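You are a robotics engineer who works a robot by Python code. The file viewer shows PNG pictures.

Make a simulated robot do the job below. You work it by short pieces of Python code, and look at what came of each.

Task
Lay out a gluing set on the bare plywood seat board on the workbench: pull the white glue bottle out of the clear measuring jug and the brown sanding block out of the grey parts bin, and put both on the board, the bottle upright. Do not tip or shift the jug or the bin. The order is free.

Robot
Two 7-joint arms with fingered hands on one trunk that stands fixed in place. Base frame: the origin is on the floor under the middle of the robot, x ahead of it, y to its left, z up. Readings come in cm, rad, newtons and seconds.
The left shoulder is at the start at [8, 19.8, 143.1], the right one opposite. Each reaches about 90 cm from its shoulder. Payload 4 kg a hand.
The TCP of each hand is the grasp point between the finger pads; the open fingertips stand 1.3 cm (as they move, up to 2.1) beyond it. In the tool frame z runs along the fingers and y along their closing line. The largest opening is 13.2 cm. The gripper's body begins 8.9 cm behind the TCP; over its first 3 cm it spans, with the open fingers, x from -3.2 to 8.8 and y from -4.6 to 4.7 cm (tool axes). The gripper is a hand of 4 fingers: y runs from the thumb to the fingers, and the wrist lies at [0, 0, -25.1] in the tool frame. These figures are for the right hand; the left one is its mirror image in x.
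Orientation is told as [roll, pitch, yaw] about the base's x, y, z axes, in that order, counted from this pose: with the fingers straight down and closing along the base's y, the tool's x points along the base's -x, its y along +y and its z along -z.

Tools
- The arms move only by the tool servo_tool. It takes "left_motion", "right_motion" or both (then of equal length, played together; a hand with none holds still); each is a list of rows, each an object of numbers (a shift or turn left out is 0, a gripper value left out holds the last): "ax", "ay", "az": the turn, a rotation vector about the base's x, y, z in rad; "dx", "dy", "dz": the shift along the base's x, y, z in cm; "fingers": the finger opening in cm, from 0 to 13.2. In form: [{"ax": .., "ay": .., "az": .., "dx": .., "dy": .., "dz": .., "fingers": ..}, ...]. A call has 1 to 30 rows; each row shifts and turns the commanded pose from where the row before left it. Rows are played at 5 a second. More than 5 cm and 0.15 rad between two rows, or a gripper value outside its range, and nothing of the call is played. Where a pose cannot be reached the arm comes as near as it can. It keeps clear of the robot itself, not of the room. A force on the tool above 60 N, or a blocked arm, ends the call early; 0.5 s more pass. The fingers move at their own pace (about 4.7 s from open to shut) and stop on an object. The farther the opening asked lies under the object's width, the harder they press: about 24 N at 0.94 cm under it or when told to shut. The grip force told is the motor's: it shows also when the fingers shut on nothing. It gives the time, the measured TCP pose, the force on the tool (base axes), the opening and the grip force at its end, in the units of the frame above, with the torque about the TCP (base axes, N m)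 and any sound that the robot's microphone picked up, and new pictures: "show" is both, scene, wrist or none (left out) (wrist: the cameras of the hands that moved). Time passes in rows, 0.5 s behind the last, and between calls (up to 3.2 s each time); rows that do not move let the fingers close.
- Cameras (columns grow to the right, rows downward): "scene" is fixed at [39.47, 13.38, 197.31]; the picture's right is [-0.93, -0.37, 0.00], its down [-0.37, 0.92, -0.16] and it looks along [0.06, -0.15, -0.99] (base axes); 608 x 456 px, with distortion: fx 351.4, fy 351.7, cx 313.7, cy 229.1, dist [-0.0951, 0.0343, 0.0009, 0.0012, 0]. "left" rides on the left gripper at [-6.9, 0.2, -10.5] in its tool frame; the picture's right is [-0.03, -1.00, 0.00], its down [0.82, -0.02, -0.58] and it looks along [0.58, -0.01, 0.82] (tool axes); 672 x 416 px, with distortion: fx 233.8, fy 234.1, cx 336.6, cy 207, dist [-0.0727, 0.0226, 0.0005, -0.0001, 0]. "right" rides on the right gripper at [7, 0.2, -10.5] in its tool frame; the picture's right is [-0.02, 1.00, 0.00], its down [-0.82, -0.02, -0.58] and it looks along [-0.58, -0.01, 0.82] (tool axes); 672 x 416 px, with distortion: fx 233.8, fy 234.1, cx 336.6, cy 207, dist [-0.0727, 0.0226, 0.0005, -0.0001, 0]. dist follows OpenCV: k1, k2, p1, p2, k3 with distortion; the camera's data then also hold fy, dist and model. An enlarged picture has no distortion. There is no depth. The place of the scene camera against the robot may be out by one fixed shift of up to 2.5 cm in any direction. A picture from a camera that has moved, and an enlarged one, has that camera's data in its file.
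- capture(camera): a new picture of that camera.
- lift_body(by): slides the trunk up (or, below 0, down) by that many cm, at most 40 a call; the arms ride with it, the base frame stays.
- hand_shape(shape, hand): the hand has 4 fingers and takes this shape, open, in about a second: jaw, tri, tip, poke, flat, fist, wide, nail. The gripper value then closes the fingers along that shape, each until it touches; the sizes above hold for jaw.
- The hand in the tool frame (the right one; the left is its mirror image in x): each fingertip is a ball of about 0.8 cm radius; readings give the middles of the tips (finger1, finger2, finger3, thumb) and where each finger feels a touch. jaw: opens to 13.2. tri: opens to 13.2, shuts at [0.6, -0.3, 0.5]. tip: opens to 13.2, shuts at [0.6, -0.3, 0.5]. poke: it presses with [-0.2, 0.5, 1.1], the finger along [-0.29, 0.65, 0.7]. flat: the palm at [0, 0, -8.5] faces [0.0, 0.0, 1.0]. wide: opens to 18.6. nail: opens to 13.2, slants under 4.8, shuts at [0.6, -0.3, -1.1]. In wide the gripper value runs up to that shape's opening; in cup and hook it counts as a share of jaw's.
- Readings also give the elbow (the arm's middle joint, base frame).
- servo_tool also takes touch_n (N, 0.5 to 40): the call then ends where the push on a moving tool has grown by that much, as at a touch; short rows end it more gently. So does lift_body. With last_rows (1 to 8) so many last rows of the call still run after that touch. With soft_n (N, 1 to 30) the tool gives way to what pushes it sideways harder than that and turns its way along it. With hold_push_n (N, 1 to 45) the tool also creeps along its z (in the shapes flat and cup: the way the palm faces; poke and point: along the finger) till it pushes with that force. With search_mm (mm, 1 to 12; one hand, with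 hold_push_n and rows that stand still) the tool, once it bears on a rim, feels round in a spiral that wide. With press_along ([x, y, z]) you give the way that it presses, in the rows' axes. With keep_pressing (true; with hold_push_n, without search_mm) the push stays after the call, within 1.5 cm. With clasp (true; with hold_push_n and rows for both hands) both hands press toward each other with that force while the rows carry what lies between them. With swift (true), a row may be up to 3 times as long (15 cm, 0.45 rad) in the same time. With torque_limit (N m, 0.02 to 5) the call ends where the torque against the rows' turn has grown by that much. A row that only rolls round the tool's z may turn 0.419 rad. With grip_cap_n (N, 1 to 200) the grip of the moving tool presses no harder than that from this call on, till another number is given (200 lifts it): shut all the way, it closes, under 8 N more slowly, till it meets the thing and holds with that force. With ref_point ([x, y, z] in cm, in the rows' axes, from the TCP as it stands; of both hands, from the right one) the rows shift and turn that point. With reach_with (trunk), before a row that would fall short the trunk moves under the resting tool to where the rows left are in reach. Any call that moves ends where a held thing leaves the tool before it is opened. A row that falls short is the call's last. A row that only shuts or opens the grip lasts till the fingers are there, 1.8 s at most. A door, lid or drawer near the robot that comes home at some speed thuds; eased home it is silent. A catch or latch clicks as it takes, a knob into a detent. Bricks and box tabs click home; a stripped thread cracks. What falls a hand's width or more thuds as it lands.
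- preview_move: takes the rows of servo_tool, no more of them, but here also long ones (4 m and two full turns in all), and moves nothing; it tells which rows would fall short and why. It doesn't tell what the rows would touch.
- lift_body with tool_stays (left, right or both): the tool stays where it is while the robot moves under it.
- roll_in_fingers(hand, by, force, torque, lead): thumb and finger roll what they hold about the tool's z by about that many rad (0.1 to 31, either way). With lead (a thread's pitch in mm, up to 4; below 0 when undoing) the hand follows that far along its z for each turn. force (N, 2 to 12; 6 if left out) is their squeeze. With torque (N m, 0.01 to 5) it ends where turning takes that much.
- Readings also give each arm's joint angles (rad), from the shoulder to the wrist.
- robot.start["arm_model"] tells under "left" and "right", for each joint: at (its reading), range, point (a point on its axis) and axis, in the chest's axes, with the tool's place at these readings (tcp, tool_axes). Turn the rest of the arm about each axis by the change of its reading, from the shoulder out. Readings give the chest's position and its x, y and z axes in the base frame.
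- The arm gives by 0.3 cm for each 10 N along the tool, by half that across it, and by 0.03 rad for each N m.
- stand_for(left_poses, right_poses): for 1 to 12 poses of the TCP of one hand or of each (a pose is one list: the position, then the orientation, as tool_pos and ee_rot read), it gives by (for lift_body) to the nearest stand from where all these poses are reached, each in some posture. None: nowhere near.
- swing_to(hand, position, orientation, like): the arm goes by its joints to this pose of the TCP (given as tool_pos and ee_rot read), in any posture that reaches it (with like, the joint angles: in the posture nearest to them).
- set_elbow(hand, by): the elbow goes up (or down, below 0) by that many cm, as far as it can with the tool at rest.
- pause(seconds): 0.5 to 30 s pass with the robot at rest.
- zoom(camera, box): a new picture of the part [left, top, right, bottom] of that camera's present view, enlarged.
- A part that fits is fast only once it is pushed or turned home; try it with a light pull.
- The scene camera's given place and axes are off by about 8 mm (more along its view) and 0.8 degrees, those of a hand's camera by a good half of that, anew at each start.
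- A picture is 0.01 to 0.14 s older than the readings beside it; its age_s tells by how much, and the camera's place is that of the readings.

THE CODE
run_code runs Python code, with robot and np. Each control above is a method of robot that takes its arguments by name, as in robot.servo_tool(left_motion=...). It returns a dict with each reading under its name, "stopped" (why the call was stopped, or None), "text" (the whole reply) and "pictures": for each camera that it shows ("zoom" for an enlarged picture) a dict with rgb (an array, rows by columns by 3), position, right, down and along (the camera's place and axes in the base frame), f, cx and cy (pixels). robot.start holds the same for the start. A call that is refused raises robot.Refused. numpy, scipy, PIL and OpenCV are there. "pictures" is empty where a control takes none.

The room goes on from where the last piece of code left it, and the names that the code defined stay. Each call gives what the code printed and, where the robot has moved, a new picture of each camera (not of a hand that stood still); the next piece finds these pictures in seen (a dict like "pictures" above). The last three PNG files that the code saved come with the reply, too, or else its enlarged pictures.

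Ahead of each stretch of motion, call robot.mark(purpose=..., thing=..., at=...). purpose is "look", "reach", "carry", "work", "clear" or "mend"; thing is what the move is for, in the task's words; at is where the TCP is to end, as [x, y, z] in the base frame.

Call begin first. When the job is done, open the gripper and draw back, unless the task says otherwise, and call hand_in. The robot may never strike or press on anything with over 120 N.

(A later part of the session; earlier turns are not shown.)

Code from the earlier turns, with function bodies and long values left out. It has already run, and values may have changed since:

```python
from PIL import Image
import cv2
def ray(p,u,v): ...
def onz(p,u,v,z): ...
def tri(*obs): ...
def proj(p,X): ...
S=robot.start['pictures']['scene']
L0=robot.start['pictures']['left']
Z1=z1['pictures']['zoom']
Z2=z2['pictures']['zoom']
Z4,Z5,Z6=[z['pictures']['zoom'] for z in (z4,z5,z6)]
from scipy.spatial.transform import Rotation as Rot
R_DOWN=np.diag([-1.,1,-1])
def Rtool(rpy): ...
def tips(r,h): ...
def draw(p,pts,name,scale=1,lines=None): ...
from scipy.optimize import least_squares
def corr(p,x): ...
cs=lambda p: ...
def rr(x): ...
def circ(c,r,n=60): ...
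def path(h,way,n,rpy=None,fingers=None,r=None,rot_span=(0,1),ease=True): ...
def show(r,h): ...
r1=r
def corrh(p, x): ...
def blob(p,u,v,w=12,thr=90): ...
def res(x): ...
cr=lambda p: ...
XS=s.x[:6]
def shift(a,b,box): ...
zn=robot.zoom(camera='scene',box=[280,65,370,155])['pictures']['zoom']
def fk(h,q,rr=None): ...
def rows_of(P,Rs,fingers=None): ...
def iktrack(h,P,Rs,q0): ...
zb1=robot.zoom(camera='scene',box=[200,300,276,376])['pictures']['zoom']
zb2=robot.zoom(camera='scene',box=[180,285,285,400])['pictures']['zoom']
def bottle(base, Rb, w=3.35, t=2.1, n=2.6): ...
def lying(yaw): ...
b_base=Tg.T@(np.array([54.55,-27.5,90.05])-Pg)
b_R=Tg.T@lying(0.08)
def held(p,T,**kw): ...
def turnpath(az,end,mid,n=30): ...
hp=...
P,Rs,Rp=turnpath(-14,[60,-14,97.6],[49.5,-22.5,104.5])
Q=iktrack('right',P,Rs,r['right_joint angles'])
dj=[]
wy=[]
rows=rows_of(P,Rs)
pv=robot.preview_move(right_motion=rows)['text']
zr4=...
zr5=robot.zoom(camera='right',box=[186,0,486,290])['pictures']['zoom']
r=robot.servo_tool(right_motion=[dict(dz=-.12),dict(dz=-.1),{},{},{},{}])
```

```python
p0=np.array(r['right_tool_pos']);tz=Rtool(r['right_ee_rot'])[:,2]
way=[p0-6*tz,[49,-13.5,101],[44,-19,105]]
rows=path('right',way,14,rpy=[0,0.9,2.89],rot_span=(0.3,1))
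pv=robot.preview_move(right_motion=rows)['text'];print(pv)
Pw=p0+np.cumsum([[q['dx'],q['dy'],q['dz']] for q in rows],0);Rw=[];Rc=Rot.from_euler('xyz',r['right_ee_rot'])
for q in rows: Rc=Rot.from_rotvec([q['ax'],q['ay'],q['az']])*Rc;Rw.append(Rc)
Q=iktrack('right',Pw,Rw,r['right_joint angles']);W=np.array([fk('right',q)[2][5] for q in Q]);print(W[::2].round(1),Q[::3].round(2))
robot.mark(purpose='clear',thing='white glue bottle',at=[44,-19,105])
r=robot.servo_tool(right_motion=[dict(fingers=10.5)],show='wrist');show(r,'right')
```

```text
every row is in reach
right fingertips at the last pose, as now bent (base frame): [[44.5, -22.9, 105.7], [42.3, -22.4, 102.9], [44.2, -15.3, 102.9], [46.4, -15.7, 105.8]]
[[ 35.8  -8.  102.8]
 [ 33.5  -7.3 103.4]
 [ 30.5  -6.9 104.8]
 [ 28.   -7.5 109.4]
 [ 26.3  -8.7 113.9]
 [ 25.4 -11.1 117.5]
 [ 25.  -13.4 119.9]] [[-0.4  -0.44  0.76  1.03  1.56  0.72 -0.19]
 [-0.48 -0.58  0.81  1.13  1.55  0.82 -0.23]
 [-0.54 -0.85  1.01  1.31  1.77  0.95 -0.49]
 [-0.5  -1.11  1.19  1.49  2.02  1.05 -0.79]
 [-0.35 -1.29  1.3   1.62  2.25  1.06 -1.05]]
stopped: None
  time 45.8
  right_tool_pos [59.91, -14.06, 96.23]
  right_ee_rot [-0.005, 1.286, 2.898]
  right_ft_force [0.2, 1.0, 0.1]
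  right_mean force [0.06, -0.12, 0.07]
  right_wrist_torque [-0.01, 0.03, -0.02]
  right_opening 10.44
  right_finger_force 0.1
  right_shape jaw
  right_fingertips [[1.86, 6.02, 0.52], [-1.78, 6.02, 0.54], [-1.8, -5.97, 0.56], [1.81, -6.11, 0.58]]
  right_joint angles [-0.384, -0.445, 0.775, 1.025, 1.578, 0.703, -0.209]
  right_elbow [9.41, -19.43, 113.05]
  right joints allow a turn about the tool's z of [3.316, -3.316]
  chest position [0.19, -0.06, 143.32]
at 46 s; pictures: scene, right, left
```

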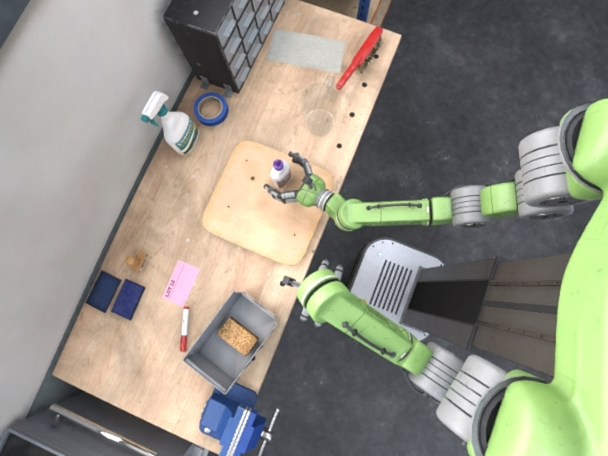

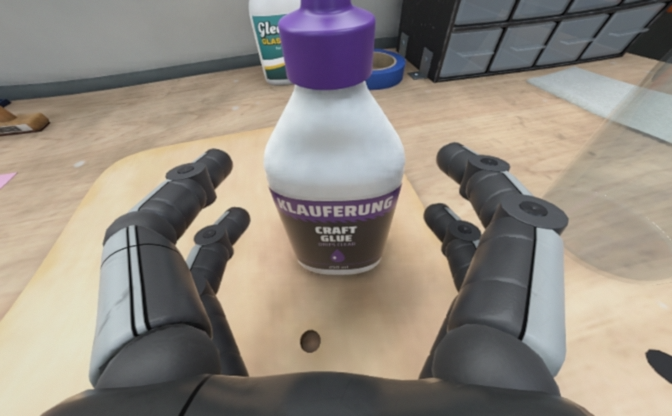

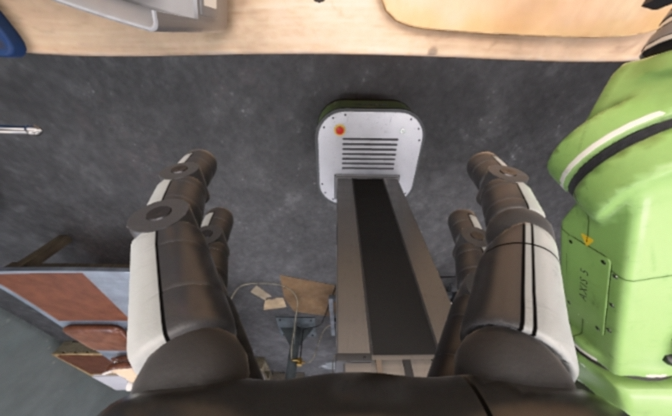

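```python
p0=np.array(r['right_tool_pos'])
robot.mark(purpose='clear',thing='white glue bottle',at=[45,-19,104])
rows=path('right',[p0-6*tz,[49.5,-13.7,101],[45,-19,104]],14,rpy=[0,0.72,2.89],rot_span=(0.3,1))
pv=robot.preview_move(right_motion=rows)['text'];print(pv)
assert pv.startswith('every row')
r=robot.servo_tool(right_motion=rows);show(r,'right')
assert r['stopped'] is None
robot.mark(purpose='reach',thing='brown sanding block',at=[54.0,35.5,90.3])
rows=path('left',[[46,26,107.5],[53.6,35.6,104]],15,rpy=[0,-0.2,-0.25],fingers=9.0)
pv=robot.preview_move(left_motion=rows)['text'];print(pv)
assert pv.startswith('every row')
r=robot.servo_tool(left_motion=rows,show='wrist');show(r,'left');l1=r;L1=r['pictures']['left']
zl1=robot.zoom(camera='left',box=[156,0,516,290])['pictures']['zoom']
zs=robot.zoom(camera='scene',box=[180,285,285,400])['pictures']['zoom']
draw(zl1,tips(r,'left'),'a.png',2);draw(cs(zs),tips(r,'left'),'b.png',1.5)
```

```text
every row is in reach
right fingertips at the last pose, as now bent (base frame): [[45.2, -25.2, 104.0], [42.6, -24.6, 101.6], [45.6, -13.0, 101.6], [48.3, -13.5, 104.0]]
stopped: None
  time 49.9
  right_tool_pos [45.25, -18.96, 103.14]
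  right_ee_rot [0.007, 0.72, 2.896]
  right_ft_force [0.3, -0.4, -0.8]
  right_wrist_torque [-0.01, 0.02, -0.02]
  right_opening 10.44
  right_finger_force 0.0
  right_shape jaw
  right_fingertips [[1.86, 6.02, 0.52], [-1.78, 6.02, 0.54], [-1.8, -5.97, 0.56], [1.81, -6.11, 0.58]]
  right_joint angles [-0.236, -1.148, 1.307, 1.597, 2.417, 1.323, -1.407]
  right_elbow [-1.02, -21.84, 120.42]
  right joints allow a turn about the tool's z of [4.538, -1.571]
  chest position [0.22, 0.06, 142.81]
every row is in reach
left fingertips at the last pose, as now bent (base frame): [[57.2, 42.3, 103.3], [53.8, 43.2, 102.6], [50.2, 28.8, 102.7], [53.6, 28.0, 103.4]]
stopped: None
  time 53.4
  left_tool_pos [53.71, 35.72, 103.33]
  left_ee_rot [-0.003, -0.195, -0.243]
  left_ft_force [0.6, 1.0, -1.0]
  left_wrist_torque [-0.01, -0.02, -0.04]
  left_opening 8.98
  left_finger_force 0.0
  left_shape jaw
  left_fingertips [[-1.84, 5.37, 0.66], [1.81, 5.3, 0.63], [1.83, -5.25, 0.62], [-1.86, -5.33, 0.61]]
  left_joint angles [0.396, -0.138, 1.22, 0.82, 2.505, 2.169, -2.939]
  left_elbow [21.07, 25.17, 121.8]
  left joints allow a turn about the tool's z of [0.0, -6.283]
  chest position [0.16, 0.05, 142.92]
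at 53 s; pictures: scene, right, left, a.png, b.png
```

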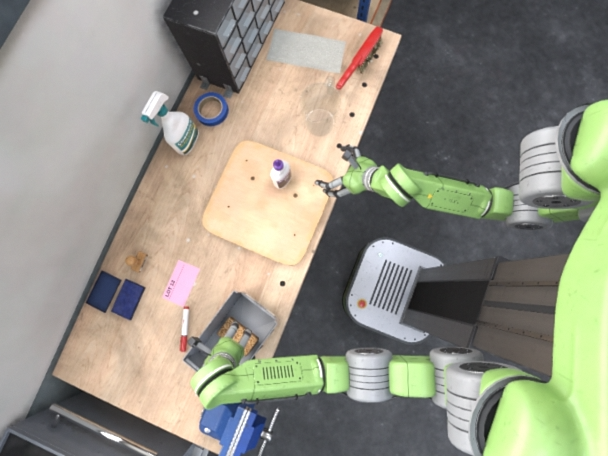

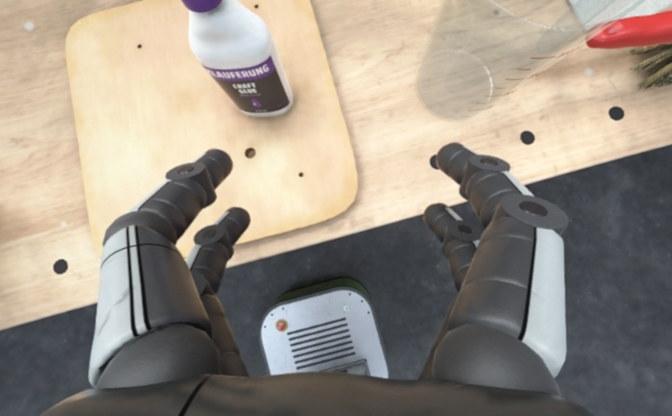

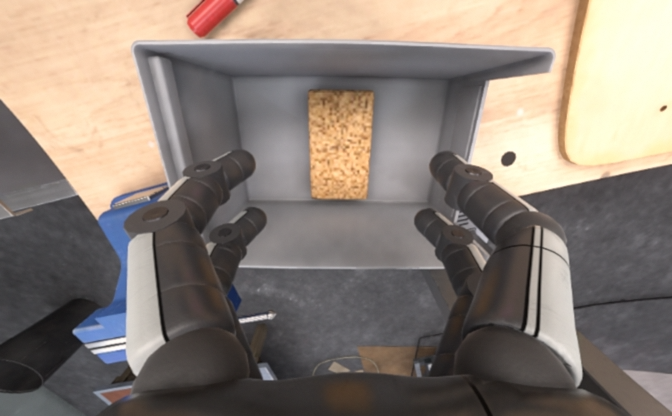

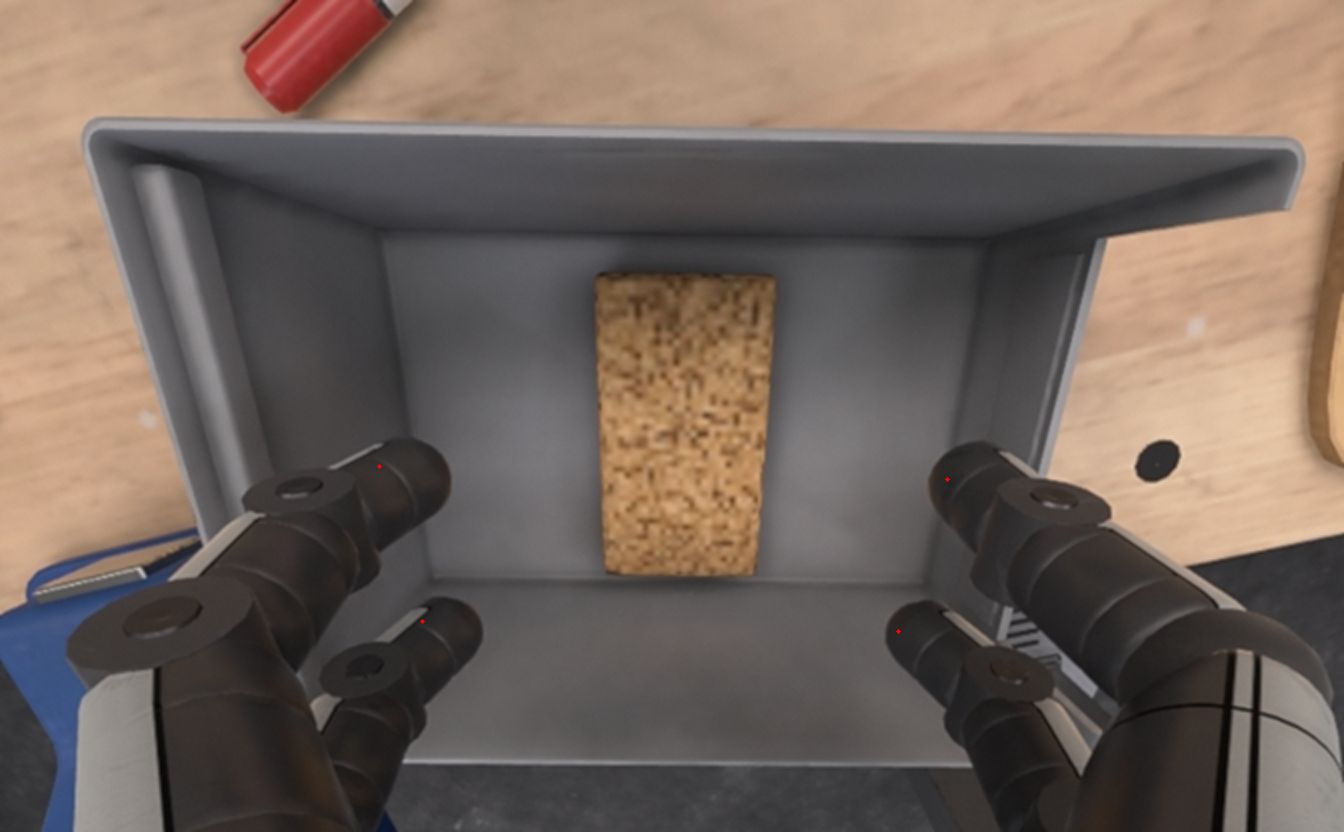

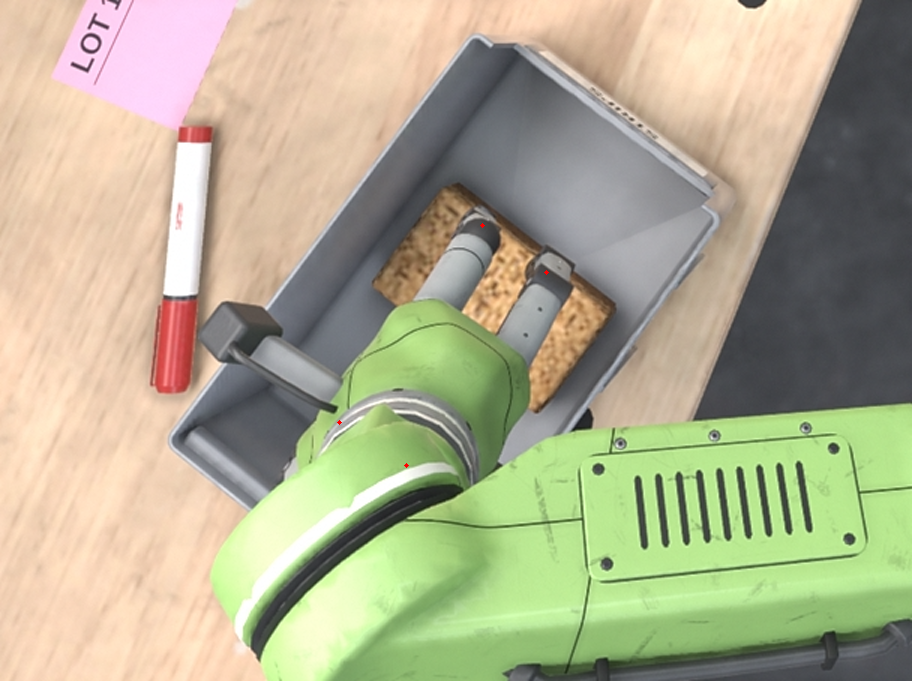

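```python
print(L1['position'],zl1['position'],seen['left']['position'])
def tcp_from(p,ref_p,ref_r,h):
    B=lambda q:np.stack([q['right'],q['down'],q['along']],1)
    M=B(p)@B(ref_p).T
    return p['position']+M@(np.array(ref_r[h+'_tool_pos'])-ref_p['position']), M@Rtool(ref_r[h+'_ee_rot'])
pz,Tz=tcp_from(zl1,L0,robot.start,'left');print(pz)
tz1=pz+np.array(l1['left_fingertips'])@Tz.T
obsL={'bA':[('s',zb1,516/2,204/2),('l',zl1,777/2,275/2)],
'bB':[('s',zb1,364/2,404/2),('l',zl1,594/2,272/2)],
'bC':[('s',zb1,702/2,666/2),('l',zl1,604/2,574/2)],
'bD':[('s',zb1,857/2,460/2),('l',zl1,756/2,576/2)],
'rA':[('s',zb2,635/2,42/2),('l',zl1,1309/2,139/2)],
'rB':[('s',zb2,222/2,590/2),('l',zl1,78/2,117/2)],
'rD':[('s',zb2,963/2,290/2),('l',Z6,295,74)],
'fB':[('s',zb2,357/2,520/2),('l',zl1,381/2,232/2)],
'hole':[('s',seen['scene'],*blob(seen['scene'],283,283,6)),('l',zl1,1158/2,460/2)]}
namesL=list(obsL)
P0=np.array([tri(*[(cs(o[1]) if o[0]=='s' else o[1],o[2],o[3]) for o in obsL[n]])[0] for n in namesL])
def resL(x):
    xl=x[:6];P=x[8:].reshape(-1,3);r_=[]
    r_+=list((proj(corrh(zl1,xl),tz1)-np.array([[406,479],[448,630],[922,634],[974,483]])/2).ravel()/2)
    r_+=list(xl[:3]/0.3)+list(xl[3:]/0.007)+list(x[6:8]/0.3)
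    for n,X in zip(namesL,P):
        for c,p,u,v in obsL[n]:
            q=corr(p,XS+np.r_[x[6:8],0,0,0,0]) if c=='s' else corrh(p,xl)
            r_+=list((proj(q,X)[0]-[u,v])/(p['f']*(0.001 if c=='s' else 0.004)))
    r_+=[(P[-1,2]-87.9)/.1]
    return r_
s=least_squares(resL,np.r_[np.zeros(8),P0.ravel()],loss='soft_l1');print(s.cost,s.x[:8].round(4));print(s.fun.round(1))
XL=s.x[:6];cl=lambda p:corrh(p,XL)
PL=dict(zip(namesL,s.x[8:].reshape(-1,3)))
for n in namesL: print(n,PL[n].round(2))
bc=np.mean([PL[n] for n in('bA','bB','bC','bD')],0);e=PL['bA']+PL['bB']-PL['bC']-PL['bD'];print('block',bc,np.arctan2(e[1],e[0]),np.linalg.norm(e)/2,np.linalg.norm(PL['bA']-PL['bB']))
e=PL['rB']-PL['rA'];yb=np.arctan2(e[1],e[0])-np.pi/2;Rb=Rot.from_euler('z',yb).as_matrix();print(yb)
for n in ('rA','rB','rD','fB'): print(n,(Rb.T@(PL[n]-bc)).round(2))
print('near rim',Rb.T@(onz(cl(zl1),680/2,764/2,PL['rA'][2])-bc))
print(robot.preview_move(left_motion=[dict(dz=-4.4)]*3+[dict(dz=13)])['text'])
```

```text
[ 58.27  34.59 114.93] [ 58.27  34.59 114.93] [ 58.27  34.59 114.93]
[ 53.72406875  35.62808214 103.41805929]
4.003937965241814 [-0.284  -0.1108 -0.1256  0.0028 -0.0117  0.0104 -0.0832 -0.1812]
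[ 0.2 -0.6 -0.2  0.   0.1  0.5 -0.2  0.1 -0.9 -0.4 -0.4  0.4 -1.7  1.5
 -0.3 -0.6 -0.4 -0.5 -0.1  0.5 -0.1 -0.2 -0.1  0.1 -0.   0.1  0.1 -0.1
  0.   0.1  0.1 -0.1 -0.6 -0.4  0.   0.3  0.1  0.1  0.  -0.1  0.4  0.1
 -0.  -0.2  0.6 -0.  -0.3 -0.3  0.2  0.4  0.2 -0.3 -0. ]
bA [58.78 31.1  90.77]
bB [60.34 37.14 90.71]
bC [49.7  39.78 91.01]
bD [48.05 33.76 90.71]
rA [ 58.61  22.25 100.32]
rB [ 64.32  44.87 100.48]
rD [ 44.17  25.86 100.54]
fB [63.6  44.57 88.41]
hole [48.15 15.97 87.9 ]
block [54.21967296 35.44708779 90.8024562 ] -0.24266431405123143 11.008998353162335 6.2388133799978185
-0.247156671968219
rA [  7.49 -11.72   9.51]
rB [ 7.49 11.61  9.68]
rD [ -7.4  -11.75   9.74]
fB [ 6.87 11.14 -2.4 ]
near rim [-7.53172681  0.07667879  9.51350378]
every row is in reach
left fingertips at the last pose, as now bent (base frame): [[56.7, 40.3, 103.1], [53.3, 41.2, 102.3], [50.7, 30.9, 102.4], [54.1, 30.0, 103.1]]
at 53 s; pictures: scene
```

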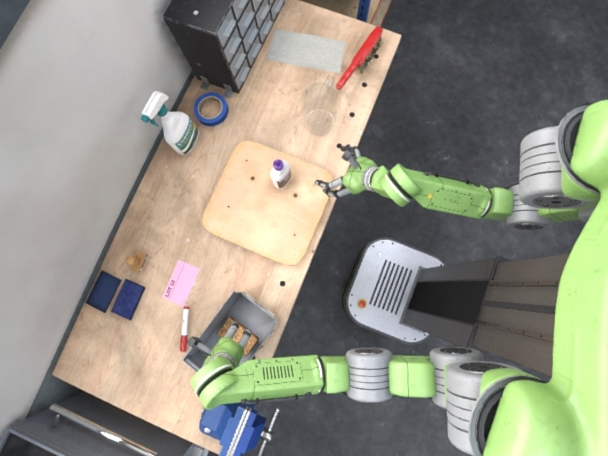

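```python
zt=robot.zoom(camera='scene',box=[275,40,365,140])['pictures']['zoom']
o,d=ray(cs(zt),216,82)
for hw in (1.0,1.5):
    X=o+d*((r1['right_tool_pos'][1]+hw-o[1])/d[1]);print('rear box corner in tool',Rtool(r1['right_ee_rot']).T@(X-r1['right_tool_pos']))
G=bc+Rb@np.array([-0.7,0,0]);G[2]=90.3;print(G)
Rl=Rot.from_euler('xyz',[0,-0.2,-0.243])
Q=iktrack('left',[np.array(r['left_tool_pos'])+(G-r['left_tool_pos'])*t for t in (0,.25,.5,.75,1)],[Rl]*5,r['left_joint angles']);print(Q.round(2))
rows=path('left',[[G[0],G[1],100],G],10,rpy=[0,-0.2,-0.243],fingers=8.4,rot_span=(0,.3))
print(robot.preview_move(left_motion=rows)['text'])
```

```text
rear box corner in tool [ -5.16820772   0.99483229 -10.97316408]
rear box corner in tool [ -4.93139123   1.49506936 -11.75753433]
[53.54094459 35.61834141 90.3       ]
[[ 0.4  -0.14  1.21  0.82  2.51  2.16 -2.93]
 [ 0.39 -0.14  1.14  0.83  2.57  2.06 -2.88]
 [ 0.39 -0.13  1.06  0.83  2.62  1.96 -2.83]
 [ 0.39 -0.11  0.98  0.82  2.67  1.85 -2.79]
 [ 0.39 -0.08  0.9   0.79  2.72  1.74 -2.75]]
every row is in reach
left fingertips at the last pose, as now bent (base frame): [[56.6, 40.2, 90.3], [53.1, 41.1, 89.5], [50.5, 30.8, 89.5], [54.0, 29.9, 90.3]]
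at 53 s; pictures: scene, 085_zoom.png
```

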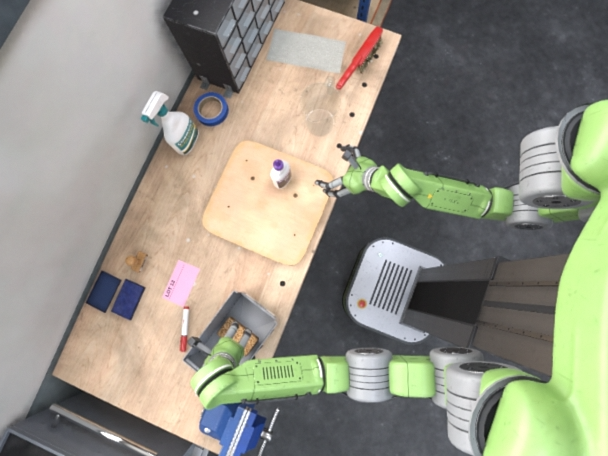

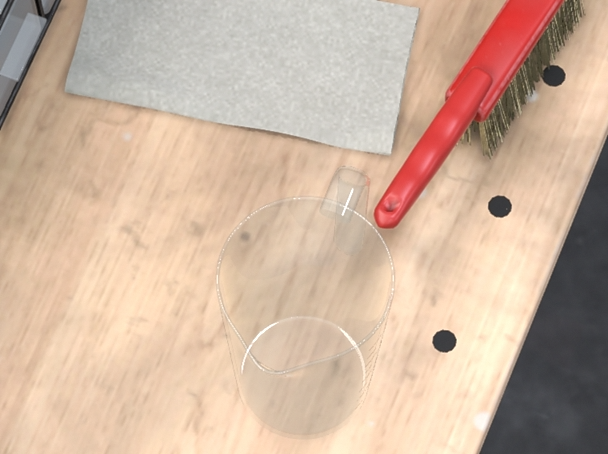

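```python
G=bc+Rb@np.array([-0.85,0,0]);G[2]=90.4
robot.mark(purpose='reach',thing='brown sanding block',at=G.round(2).tolist())
rows=path('left',[[G[0],G[1],100],G],12,rpy=[0,-0.17,-0.243],fingers=8.4,rot_span=(0,.3))
r=robot.servo_tool(left_motion=rows,touch_n=3.5,show='wrist');show(r,'left');print(tips(r,'left').round(2))
zl2=robot.zoom(camera='left',box=[156,0,516,330])['pictures']['zoom']
zs=robot.zoom(camera='scene',box=[180,285,285,400])['pictures']['zoom']
BK=np.array([PL[n] for n in('bA','bB','bC','bD','bA')])
draw(cl(zl2),tips(r,'left'),'a.png',1.5,[BK]);draw(cs(zs),None,'b.png',2)
```

```text
stopped: None
  time 59.6
  left_tool_pos [53.26, 35.74, 90.63]
  left_ee_rot [-0.002, -0.182, -0.251]
  left_ft_force [0.1, 0.0, 1.0]
  left_wrist_torque [0.0, 0.0, -0.01]
  left_opening 8.34
  left_finger_force 0.1
  left_shape jaw
  left_fingertips [[-1.8, 4.96, 0.67], [1.77, 5.03, 0.54], [1.7, -4.87, 0.62], [-1.91, -5.05, 0.68]]
  left_joint angles [0.396, -0.079, 0.902, 0.799, 2.698, 1.784, -2.777]
  left_elbow [20.37, 25.11, 117.49]
  left joints allow a turn about the tool's z of [0.175, -5.76]
  chest position [0.16, 0.04, 142.92]
[[56.33 40.07 90.29]
 [52.92 41.02 89.77]
 [50.54 31.41 89.72]
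 [53.94 30.35 90.32]]
at 60 s; pictures: scene, left, a.png, b.png
```

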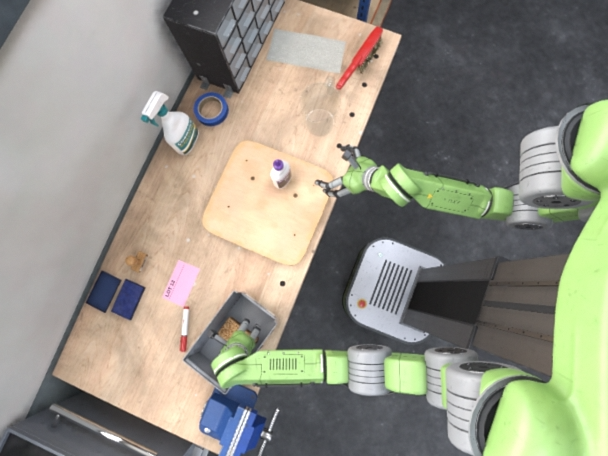

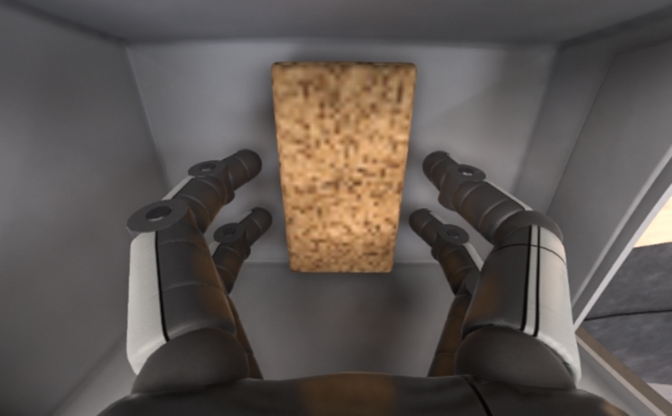

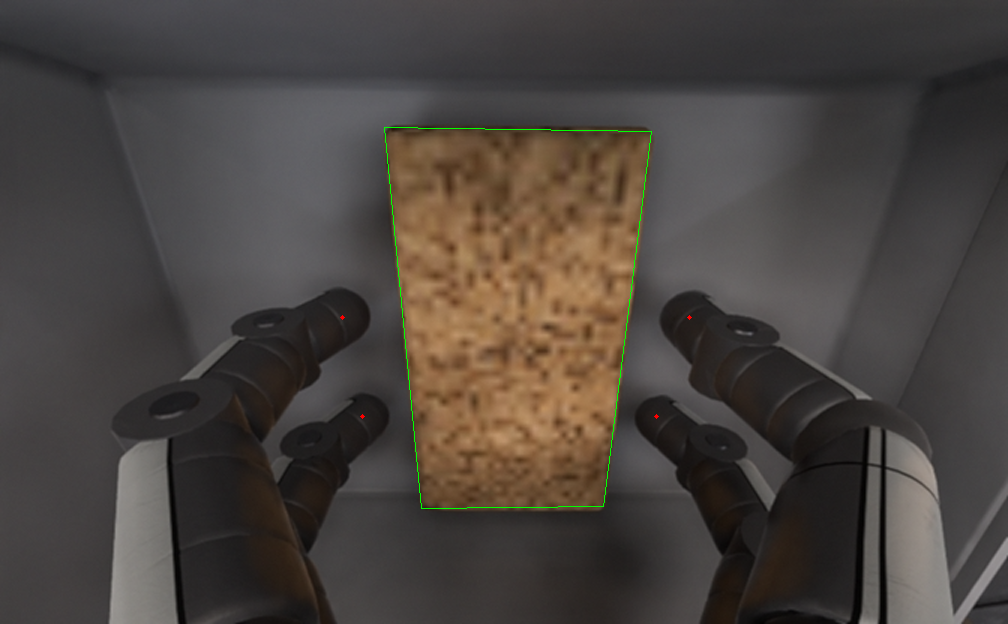

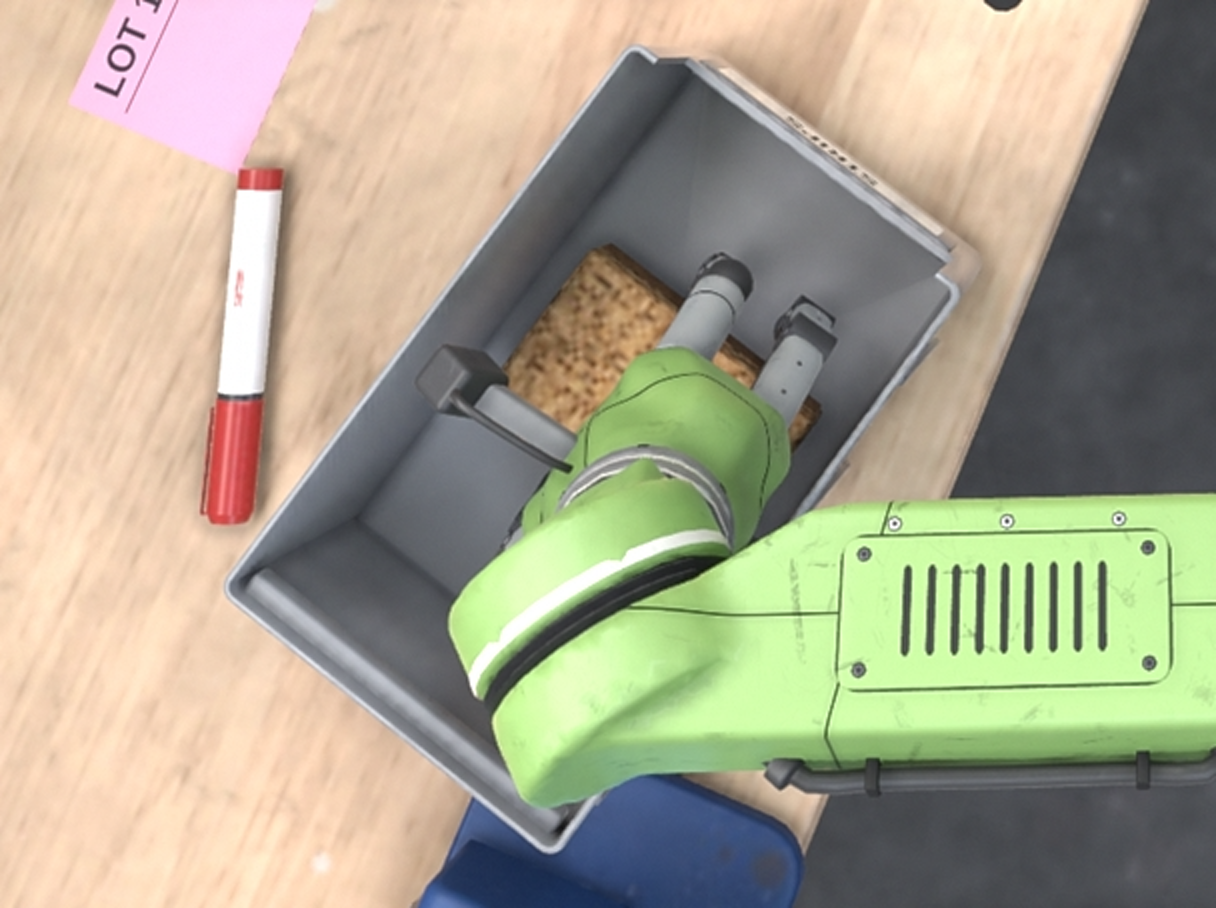

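```python
robot.mark(purpose='reach',thing='brown sanding block',at=[53.4,35.68,90.28])
r=robot.servo_tool(left_motion=[dict(dz=-0.35,dx=0.13,dy=-0.06,fingers=4.8),dict(fingers=4.8),{},{},{},{},{},{}],grip_cap_n=16,show='wrist');show(r,'left');lg=r
print(tips(r,'left').round(2))
zl3=robot.zoom(camera='left',box=[156,0,516,330])['pictures']['zoom']
draw(cl(zl3),tips(r,'left'),'a.png',1.5,[BK])
```

```text
stopped: None
  time 61.3
  left_tool_pos [53.46, 35.69, 90.19]
  left_ee_rot [-0.002, -0.18, -0.251]
  left_ft_force [-0.1, -0.6, 0.3]
  left_mean force [0.05, 0.45, 0.59]
  left_wrist_torque [-0.01, 0.0, 0.0]
  left_opening 5.63
  left_finger_force 16.1
  left_shape jaw
  left_fingertips [[-1.8, 3.6, 0.48], [1.88, 3.63, 0.52], [1.83, -3.69, 0.5], [-1.79, -3.63, 0.47]]
  left_touch [[-1.89, 3.1, 0.49], [1.88, 3.13, 0.46], [1.72, -3.08, 0.58], [-1.8, -3.19, 0.45]]
  left_joint angles [0.391, -0.065, 0.887, 0.789, 2.704, 1.77, -2.766]
  left_elbow [20.68, 25.0, 117.43]
  left joints allow a turn about the tool's z of [0.175, -5.76]
  chest position [0.15, 0.04, 142.92]
[[56.15 38.71 90.03]
 [52.66 39.64 89.33]
 [50.88 32.54 89.38]
 [54.34 31.71 90.06]]
at 61 s; pictures: scene, left, a.png
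```

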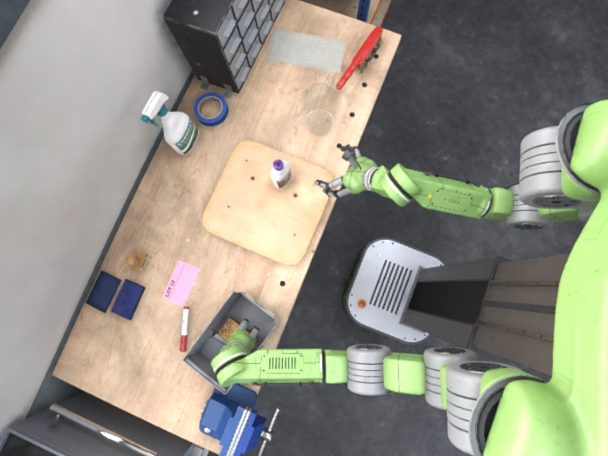

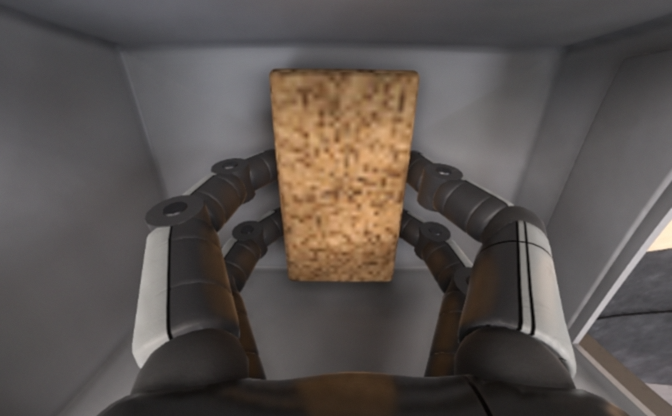

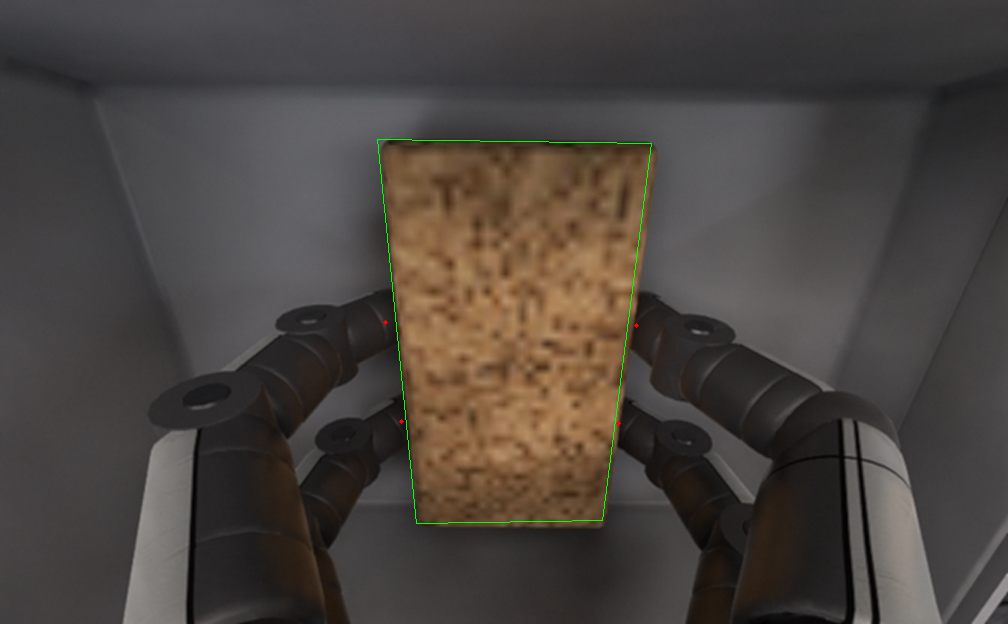

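```python
robot.mark(purpose='carry',thing='brown sanding block',at=[60.3,1.0,91.1])
p0=np.array(r['left_tool_pos'])
rows=path('left',[[p0[0],p0[1],103.6]],12)
pv=robot.preview_move(left_motion=rows)['text'];print(pv);assert pv.startswith('every row')
r=robot.servo_tool(left_motion=rows);show(r,'left')
zl4=robot.zoom(camera='left',box=[156,0,516,330])['pictures']['zoom']
sh=shift(zl3,zl4,[290,120,400,320]);print(sh)
assert r['stopped'] is None and np.abs(sh).max()<4 and all(t is not None for t in r['left_touch'])
Rend=Rot.from_euler('z',0.247)*Rot.from_euler('xyz',lg['left_ee_rot'])
rows=path('left',[[54.2,32,105.4],[57.5,16,105.2],[59.7,4.5,100.5],[60.3,1.0,93.0]],22,rpy=Rend.as_euler('xyz'),rot_span=(0,.75))
pv=robot.preview_move(left_motion=rows)['text'];print(pv);assert pv.startswith('every row')
r=robot.servo_tool(left_motion=rows,show='wrist');show(r,'left')
zl5=robot.zoom(camera='left',box=[156,0,516,330])['pictures']['zoom'];print(shift(zl3,zl5,[290,120,400,320]))
```

```text
every row is in reach
left fingertips at the last pose, as now bent (base frame): [[56.1, 38.5, 103.5], [52.7, 39.4, 102.8], [50.9, 32.4, 102.9], [54.3, 31.5, 103.5]]
stopped: None
  time 64.1
  left_tool_pos [53.61, 35.48, 103.8]
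  left_ee_rot [-0.004, -0.182, -0.251]
  left_ft_force [-0.2, -0.4, -0.4]
  left_wrist_torque [0.04, 0.04, 0.0]
  left_opening 5.63
  left_finger_force 16.7
  left_shape jaw
  left_fingertips [[-1.8, 3.6, 0.48], [1.88, 3.63, 0.52], [1.83, -3.69, 0.5], [-1.79, -3.63, 0.47]]
  left_touch [[-1.84, 3.09, 0.55], [1.77, 3.16, 0.5], [1.82, -3.17, 0.49], [-1.84, -3.12, 0.42]]
  left_joint angles [0.391, -0.133, 1.225, 0.82, 2.473, 2.208, -2.965]
  left_elbow [21.14, 25.14, 121.85]
  left joints allow a turn about the tool's z of [0.0, -6.283]
  chest position [0.17, 0.04, 142.92]
[ 0.05172369 -0.06409125]
every row is in reach
left fingertips at the last pose, as now bent (base frame): [[62.0, 4.6, 92.7], [58.4, 4.6, 92.1], [58.4, -2.6, 92.1], [62.0, -2.6, 92.7]]
stopped: None
  time 69.4
  left_tool_pos [60.16, 1.07, 92.92]
  left_ee_rot [0.001, -0.177, -0.003]
  left_ft_force [0.1, -0.1, -1.6]
  left_wrist_torque [0.02, 0.01, -0.03]
  left_opening 5.63
  left_finger_force 16.0
  left_shape jaw
  left_fingertips [[-1.8, 3.6, 0.48], [1.88, 3.63, 0.52], [1.83, -3.69, 0.5], [-1.79, -3.63, 0.47]]
  left_touch [[-1.83, 3.01, 0.5], [1.81, 3.13, 0.46], [1.78, -3.11, 0.44], [-1.84, -3.1, 0.52]]
  left_joint angles [-0.374, 0.298, 0.611, 0.724, 2.529, 1.77, -1.747]
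  left_elbow [26.74, 12.26, 119.19]
  left joints allow a turn about the tool's z of [1.222, -4.712]
  chest position [0.17, -0.25, 142.9]
Traceback (most recent call last):
  File "code31", line 14, in <module>
    zl5=robot.zoom(camera='left',box=[156,0,516,330])['pictures']['zoom'];print(shift(zl3,zl5,[290,120,400,320]))
                                                                                ~~~~~^^^^^^^^^^^^^^^^^^^^^^^^^^^
  File "code12", line 8, in shift
    return cv2.findTransformECC(A,B,W,cv2.MOTION_TRANSLATION)[1][:,2]
           ~~~~~~~~~~~~~~~~~~~~^^^^^^^^^^^^^^^^^^^^^^^^^^^^^^
cv2.error: OpenCV(4.12.0) /io/opencv/modules/video/src/ecc.cpp:574: error: (-7:Iterations do not converge) NaN encountered. in function 'findTransformECC'
at 69 s; pictures: scene, left, 097_zoom.png, 100_zoom.png
```

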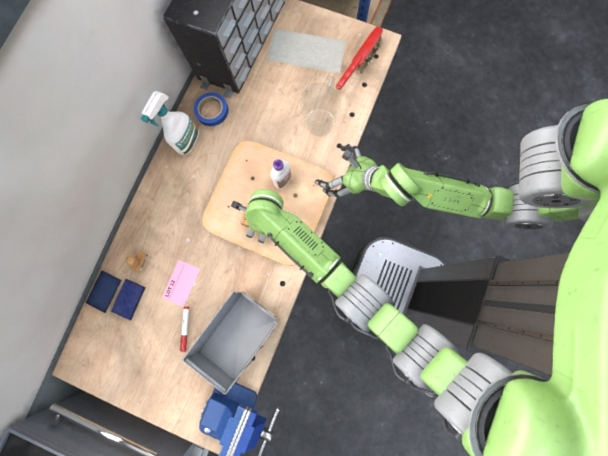

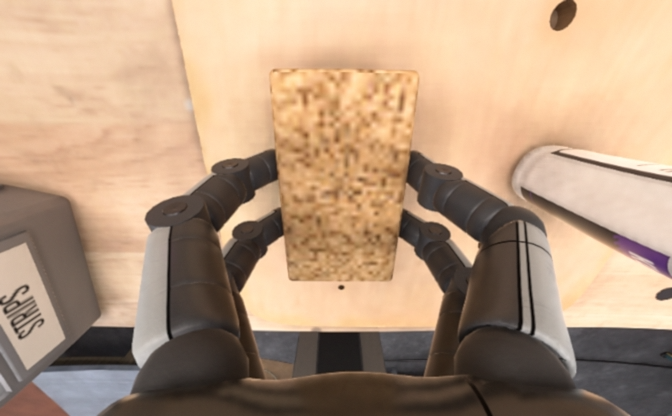

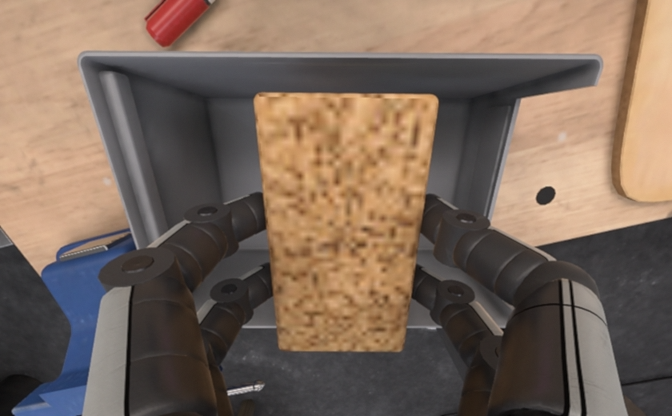

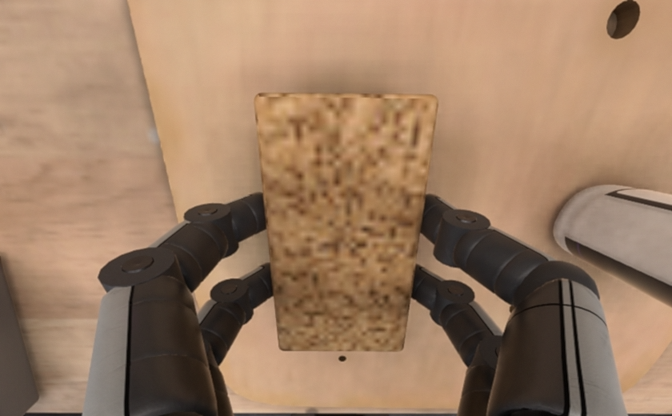

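```python
robot.mark(purpose='carry',thing='brown sanding block',at=[60.2,1.05,91.1])
r=robot.servo_tool(left_motion=[dict(dz=-.4)]*3+[dict(dz=-.15)]*10,touch_n=3.5);show(r,'left')
assert r['stopped'] and 90.6<r['left_tool_pos'][2]<91.7
robot.mark(purpose='clear',thing='brown sanding block',at=[42,13,108])
r=robot.servo_tool(left_motion=[dict(fingers=9.0)]);show(r,'left')
assert r['left_opening']>8.3
p0=np.array(r['left_tool_pos'])
rows=path('left',[p0+[0,0,5],[54,6,104.5],[42,13,108]],16)
pv=robot.preview_move(left_motion=rows)['text'];print(pv);assert pv.startswith('every row')
r=robot.servo_tool(left_motion=rows);show(r,'left');print(r.get('heard'))
f1=robot.zoom(camera='scene',box=[190,130,350,275])['pictures']['zoom']
f2=robot.zoom(camera='scene',box=[280,65,370,155])['pictures']['zoom']
f3=robot.zoom(camera='scene',box=[175,280,295,400])['pictures']['zoom']
f4=robot.capture(camera='right')['pictures']['right']
f5=robot.capture(camera='scene')['pictures']['scene']
Image.fromarray(np.vstack([np.hstack([Z1['rgb'],f2['rgb']]),np.hstack([Z2['rgb'],f3['rgb']])])).save('a.png')
Image.fromarray(np.hstack([f1['rgb'],np.clip(2*cv2.absdiff(f5['rgb'],S['rgb']).astype(int),0,255).astype(np.uint8)])).save('b.png');draw(f4,None,'c.png',1.5)
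```

```text
stopped: stopped in row 11 (left hand): the force on the tool changed by as much as was asked; the commanded pose now lies on the row's line, as far along as the tool got
  time 72.2
  left_tool_pos [60.26, 1.07, 90.85]
  left_ee_rot [0.001, -0.177, -0.003]
  left_ft_force [0.1, -0.8, -0.2]
  left_wrist_torque [-0.04, -0.02, -0.01]
  left_opening 5.63
  left_finger_force 16.0
  left_shape jaw
  left_fingertips [[-1.8, 3.6, 0.48], [1.88, 3.63, 0.52], [1.83, -3.69, 0.5], [-1.79, -3.63, 0.47]]
  left_touch [[-1.81, 3.11, 0.6], [1.85, 3.1, 0.55], [1.79, -3.14, 0.47], [-1.82, -3.01, 0.56]]
  left_joint angles [-0.372, 0.323, 0.555, 0.703, 2.56, 1.698, -1.714]
  left_elbow [27.38, 12.34, 119.27]
  left joints allow a turn about the tool's z of [1.396, -4.712]
  chest position [0.18, -0.25, 142.89]
stopped: None
  time 73.9
  left_tool_pos [60.22, 1.07, 90.82]
  left_ee_rot [0.001, -0.177, -0.003]
  left_ft_force [0.2, 0.2, 1.4]
  left_mean force [0.04, 0.16, 0.62]
  left_wrist_torque [-0.03, 0.02, -0.02]
  left_opening 9.35
  left_finger_force 0.0
  left_shape jaw
  left_fingertips [[-1.78, 5.23, 0.5], [1.82, 5.55, 0.53], [1.79, -5.45, 0.58], [-1.77, -5.28, 0.48]]
  left_touch [None, [2.29, 5.85, 1.33], [2.3, -5.76, 1.44], None]
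  left_joint angles [-0.372, 0.323, 0.553, 0.703, 2.562, 1.696, -1.712]
  left_elbow [27.06, 12.1, 118.85]
  left joints allow a turn about the tool's z of [1.396, -4.712]
  chest position [0.15, -0.25, 142.9]
every row is in reach
left fingertips at the last pose, as now bent (base frame): [[43.7, 18.3, 107.8], [40.2, 18.5, 107.2], [40.2, 7.5, 107.2], [43.7, 7.7, 107.8]]
stopped: None
  time 78.1
  left_tool_pos [41.87, 13.1, 107.9]
  left_ee_rot [-0.001, -0.171, -0.004]
  left_ft_force [-0.1, -0.6, 0.1]
  left_wrist_torque [0.02, 0.03, -0.01]
  left_opening 9.01
  left_finger_force 0.1
  left_shape jaw
  left_fingertips [[-1.78, 5.23, 0.5], [1.82, 5.25, 0.51], [1.81, -5.26, 0.44], [-1.77, -5.28, 0.48]]
  left_joint angles [-0.225, -0.775, 1.489, 1.381, 2.124, 2.492, -2.346]
  left_elbow [9.88, 19.0, 120.46]
  left joints allow a turn about the tool's z of [0.698, -5.585]
  chest position [0.15, -0.03, 142.9]
None
Traceback (most recent call last):
  File "code32", line 18, in <module>
    Image.fromarray(np.hstack([f1['rgb'],np.clip(2*cv2.absdiff(f5['rgb'],S['rgb']).astype(int),0,255).astype(np.uint8)])).save('b.png');draw(f4,None,'c.png',1.5)
                    ~~~~~~~~~^^^^^^^^^^^^^^^^^^^^^^^^^^^^^^^^^^^^^^^^^^^^^^^^^^^^^^^^^^^^^^^^^^^^^^^^^^^^^^^^^^^^^^^^^^^
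ValueError: all the input array dimensions except for the concatenation axis must match exactly, but along dimension 0, the array at index 0 has size 454 and the array at index 1 has size 456
at 78 s; pictures: scene, left, a.png
```

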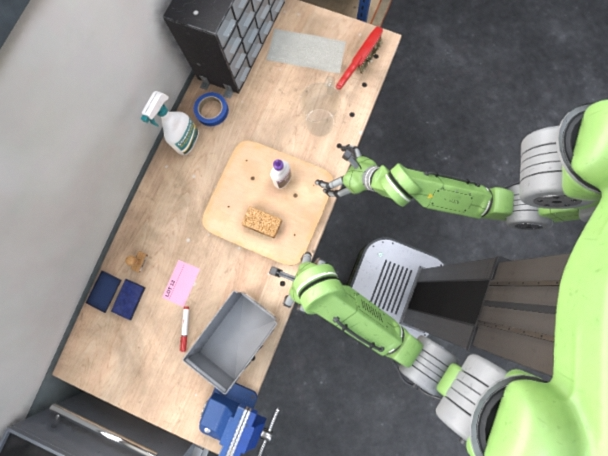

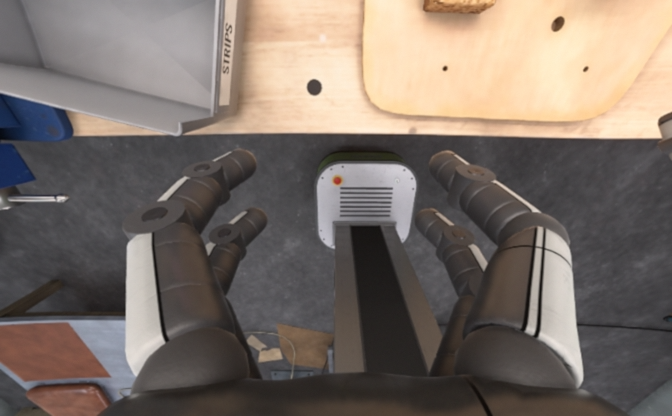

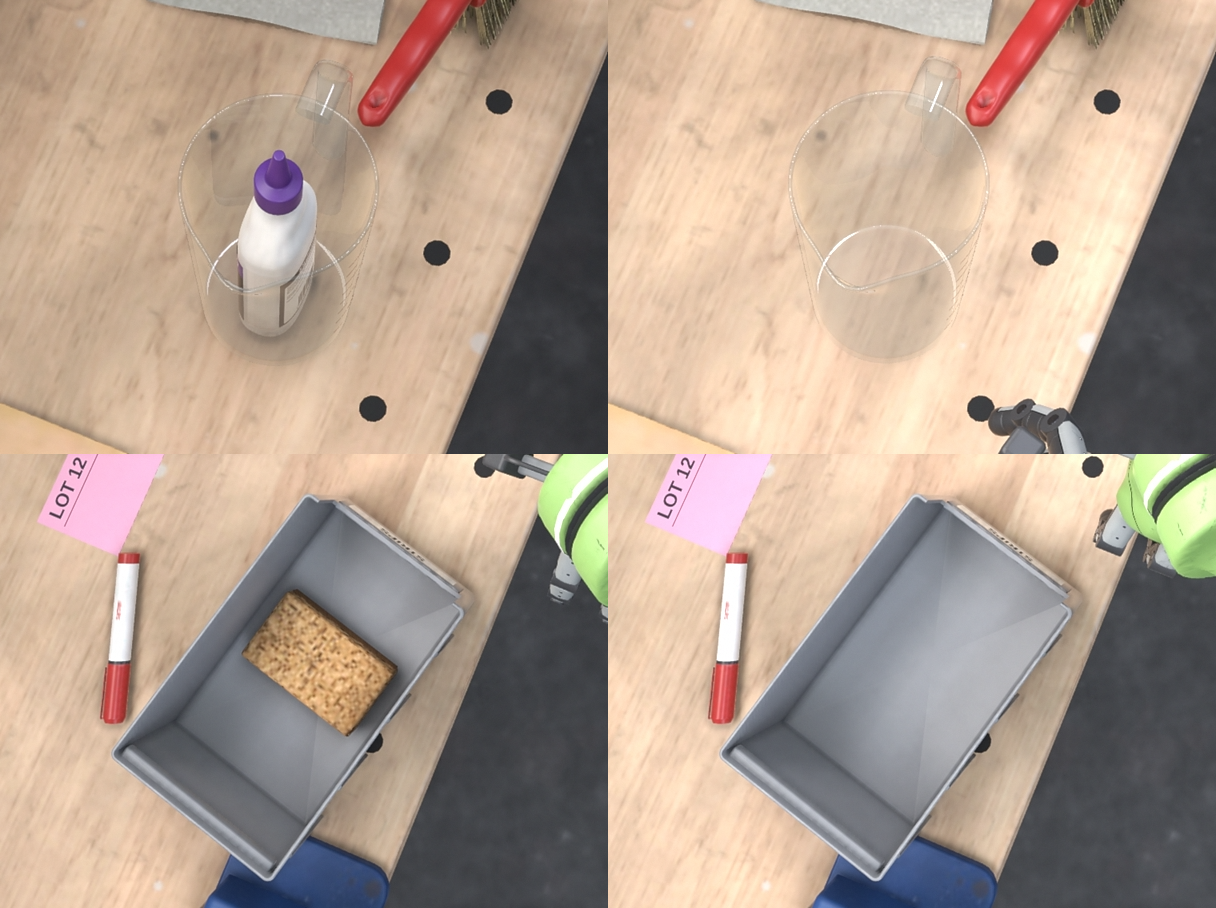

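```python
for nm,b in (('after drop',zn),('end',f2)):
    try:
        d=shift(Z1,b,[295,55,357,125]);print('jug',nm,d,(onz(cs(Z1),325+d[0],90+d[1],101)-onz(cs(Z1),325,90,101)).round(2))
    except Exception as e: print(e)
print('bin',shift(Z2,f3,[100,280,150,330]),shift(Z2,f3,[285,25,345,70]))
print('board',shift(Z5,f1,[160,225,200,260]),shift(Z5,f1,[235,135,270,170]))
draw(f1,None,'a.png',1.5);Image.fromarray(np.clip(2*cv2.absdiff(f5['rgb'],S['rgb']).astype(int),0,255).astype(np.uint8)).save('b.png');draw(f4,None,'c.png',1.5)
```

```text
jug after drop [ 1.0480042 -3.4544463] [ 0.02 -0.24 -0.  ]
jug end [ 0.43991697 -1.9067032 ] [ 0.02 -0.13 -0.  ]
bin [ 0.03623391 -0.0062534 ] [-0.01250987  0.01541675]
board [-0.07030752  0.07063532] [-0.09277984  0.04586732]
at 78 s; pictures: a.png, b.png, c.png
```

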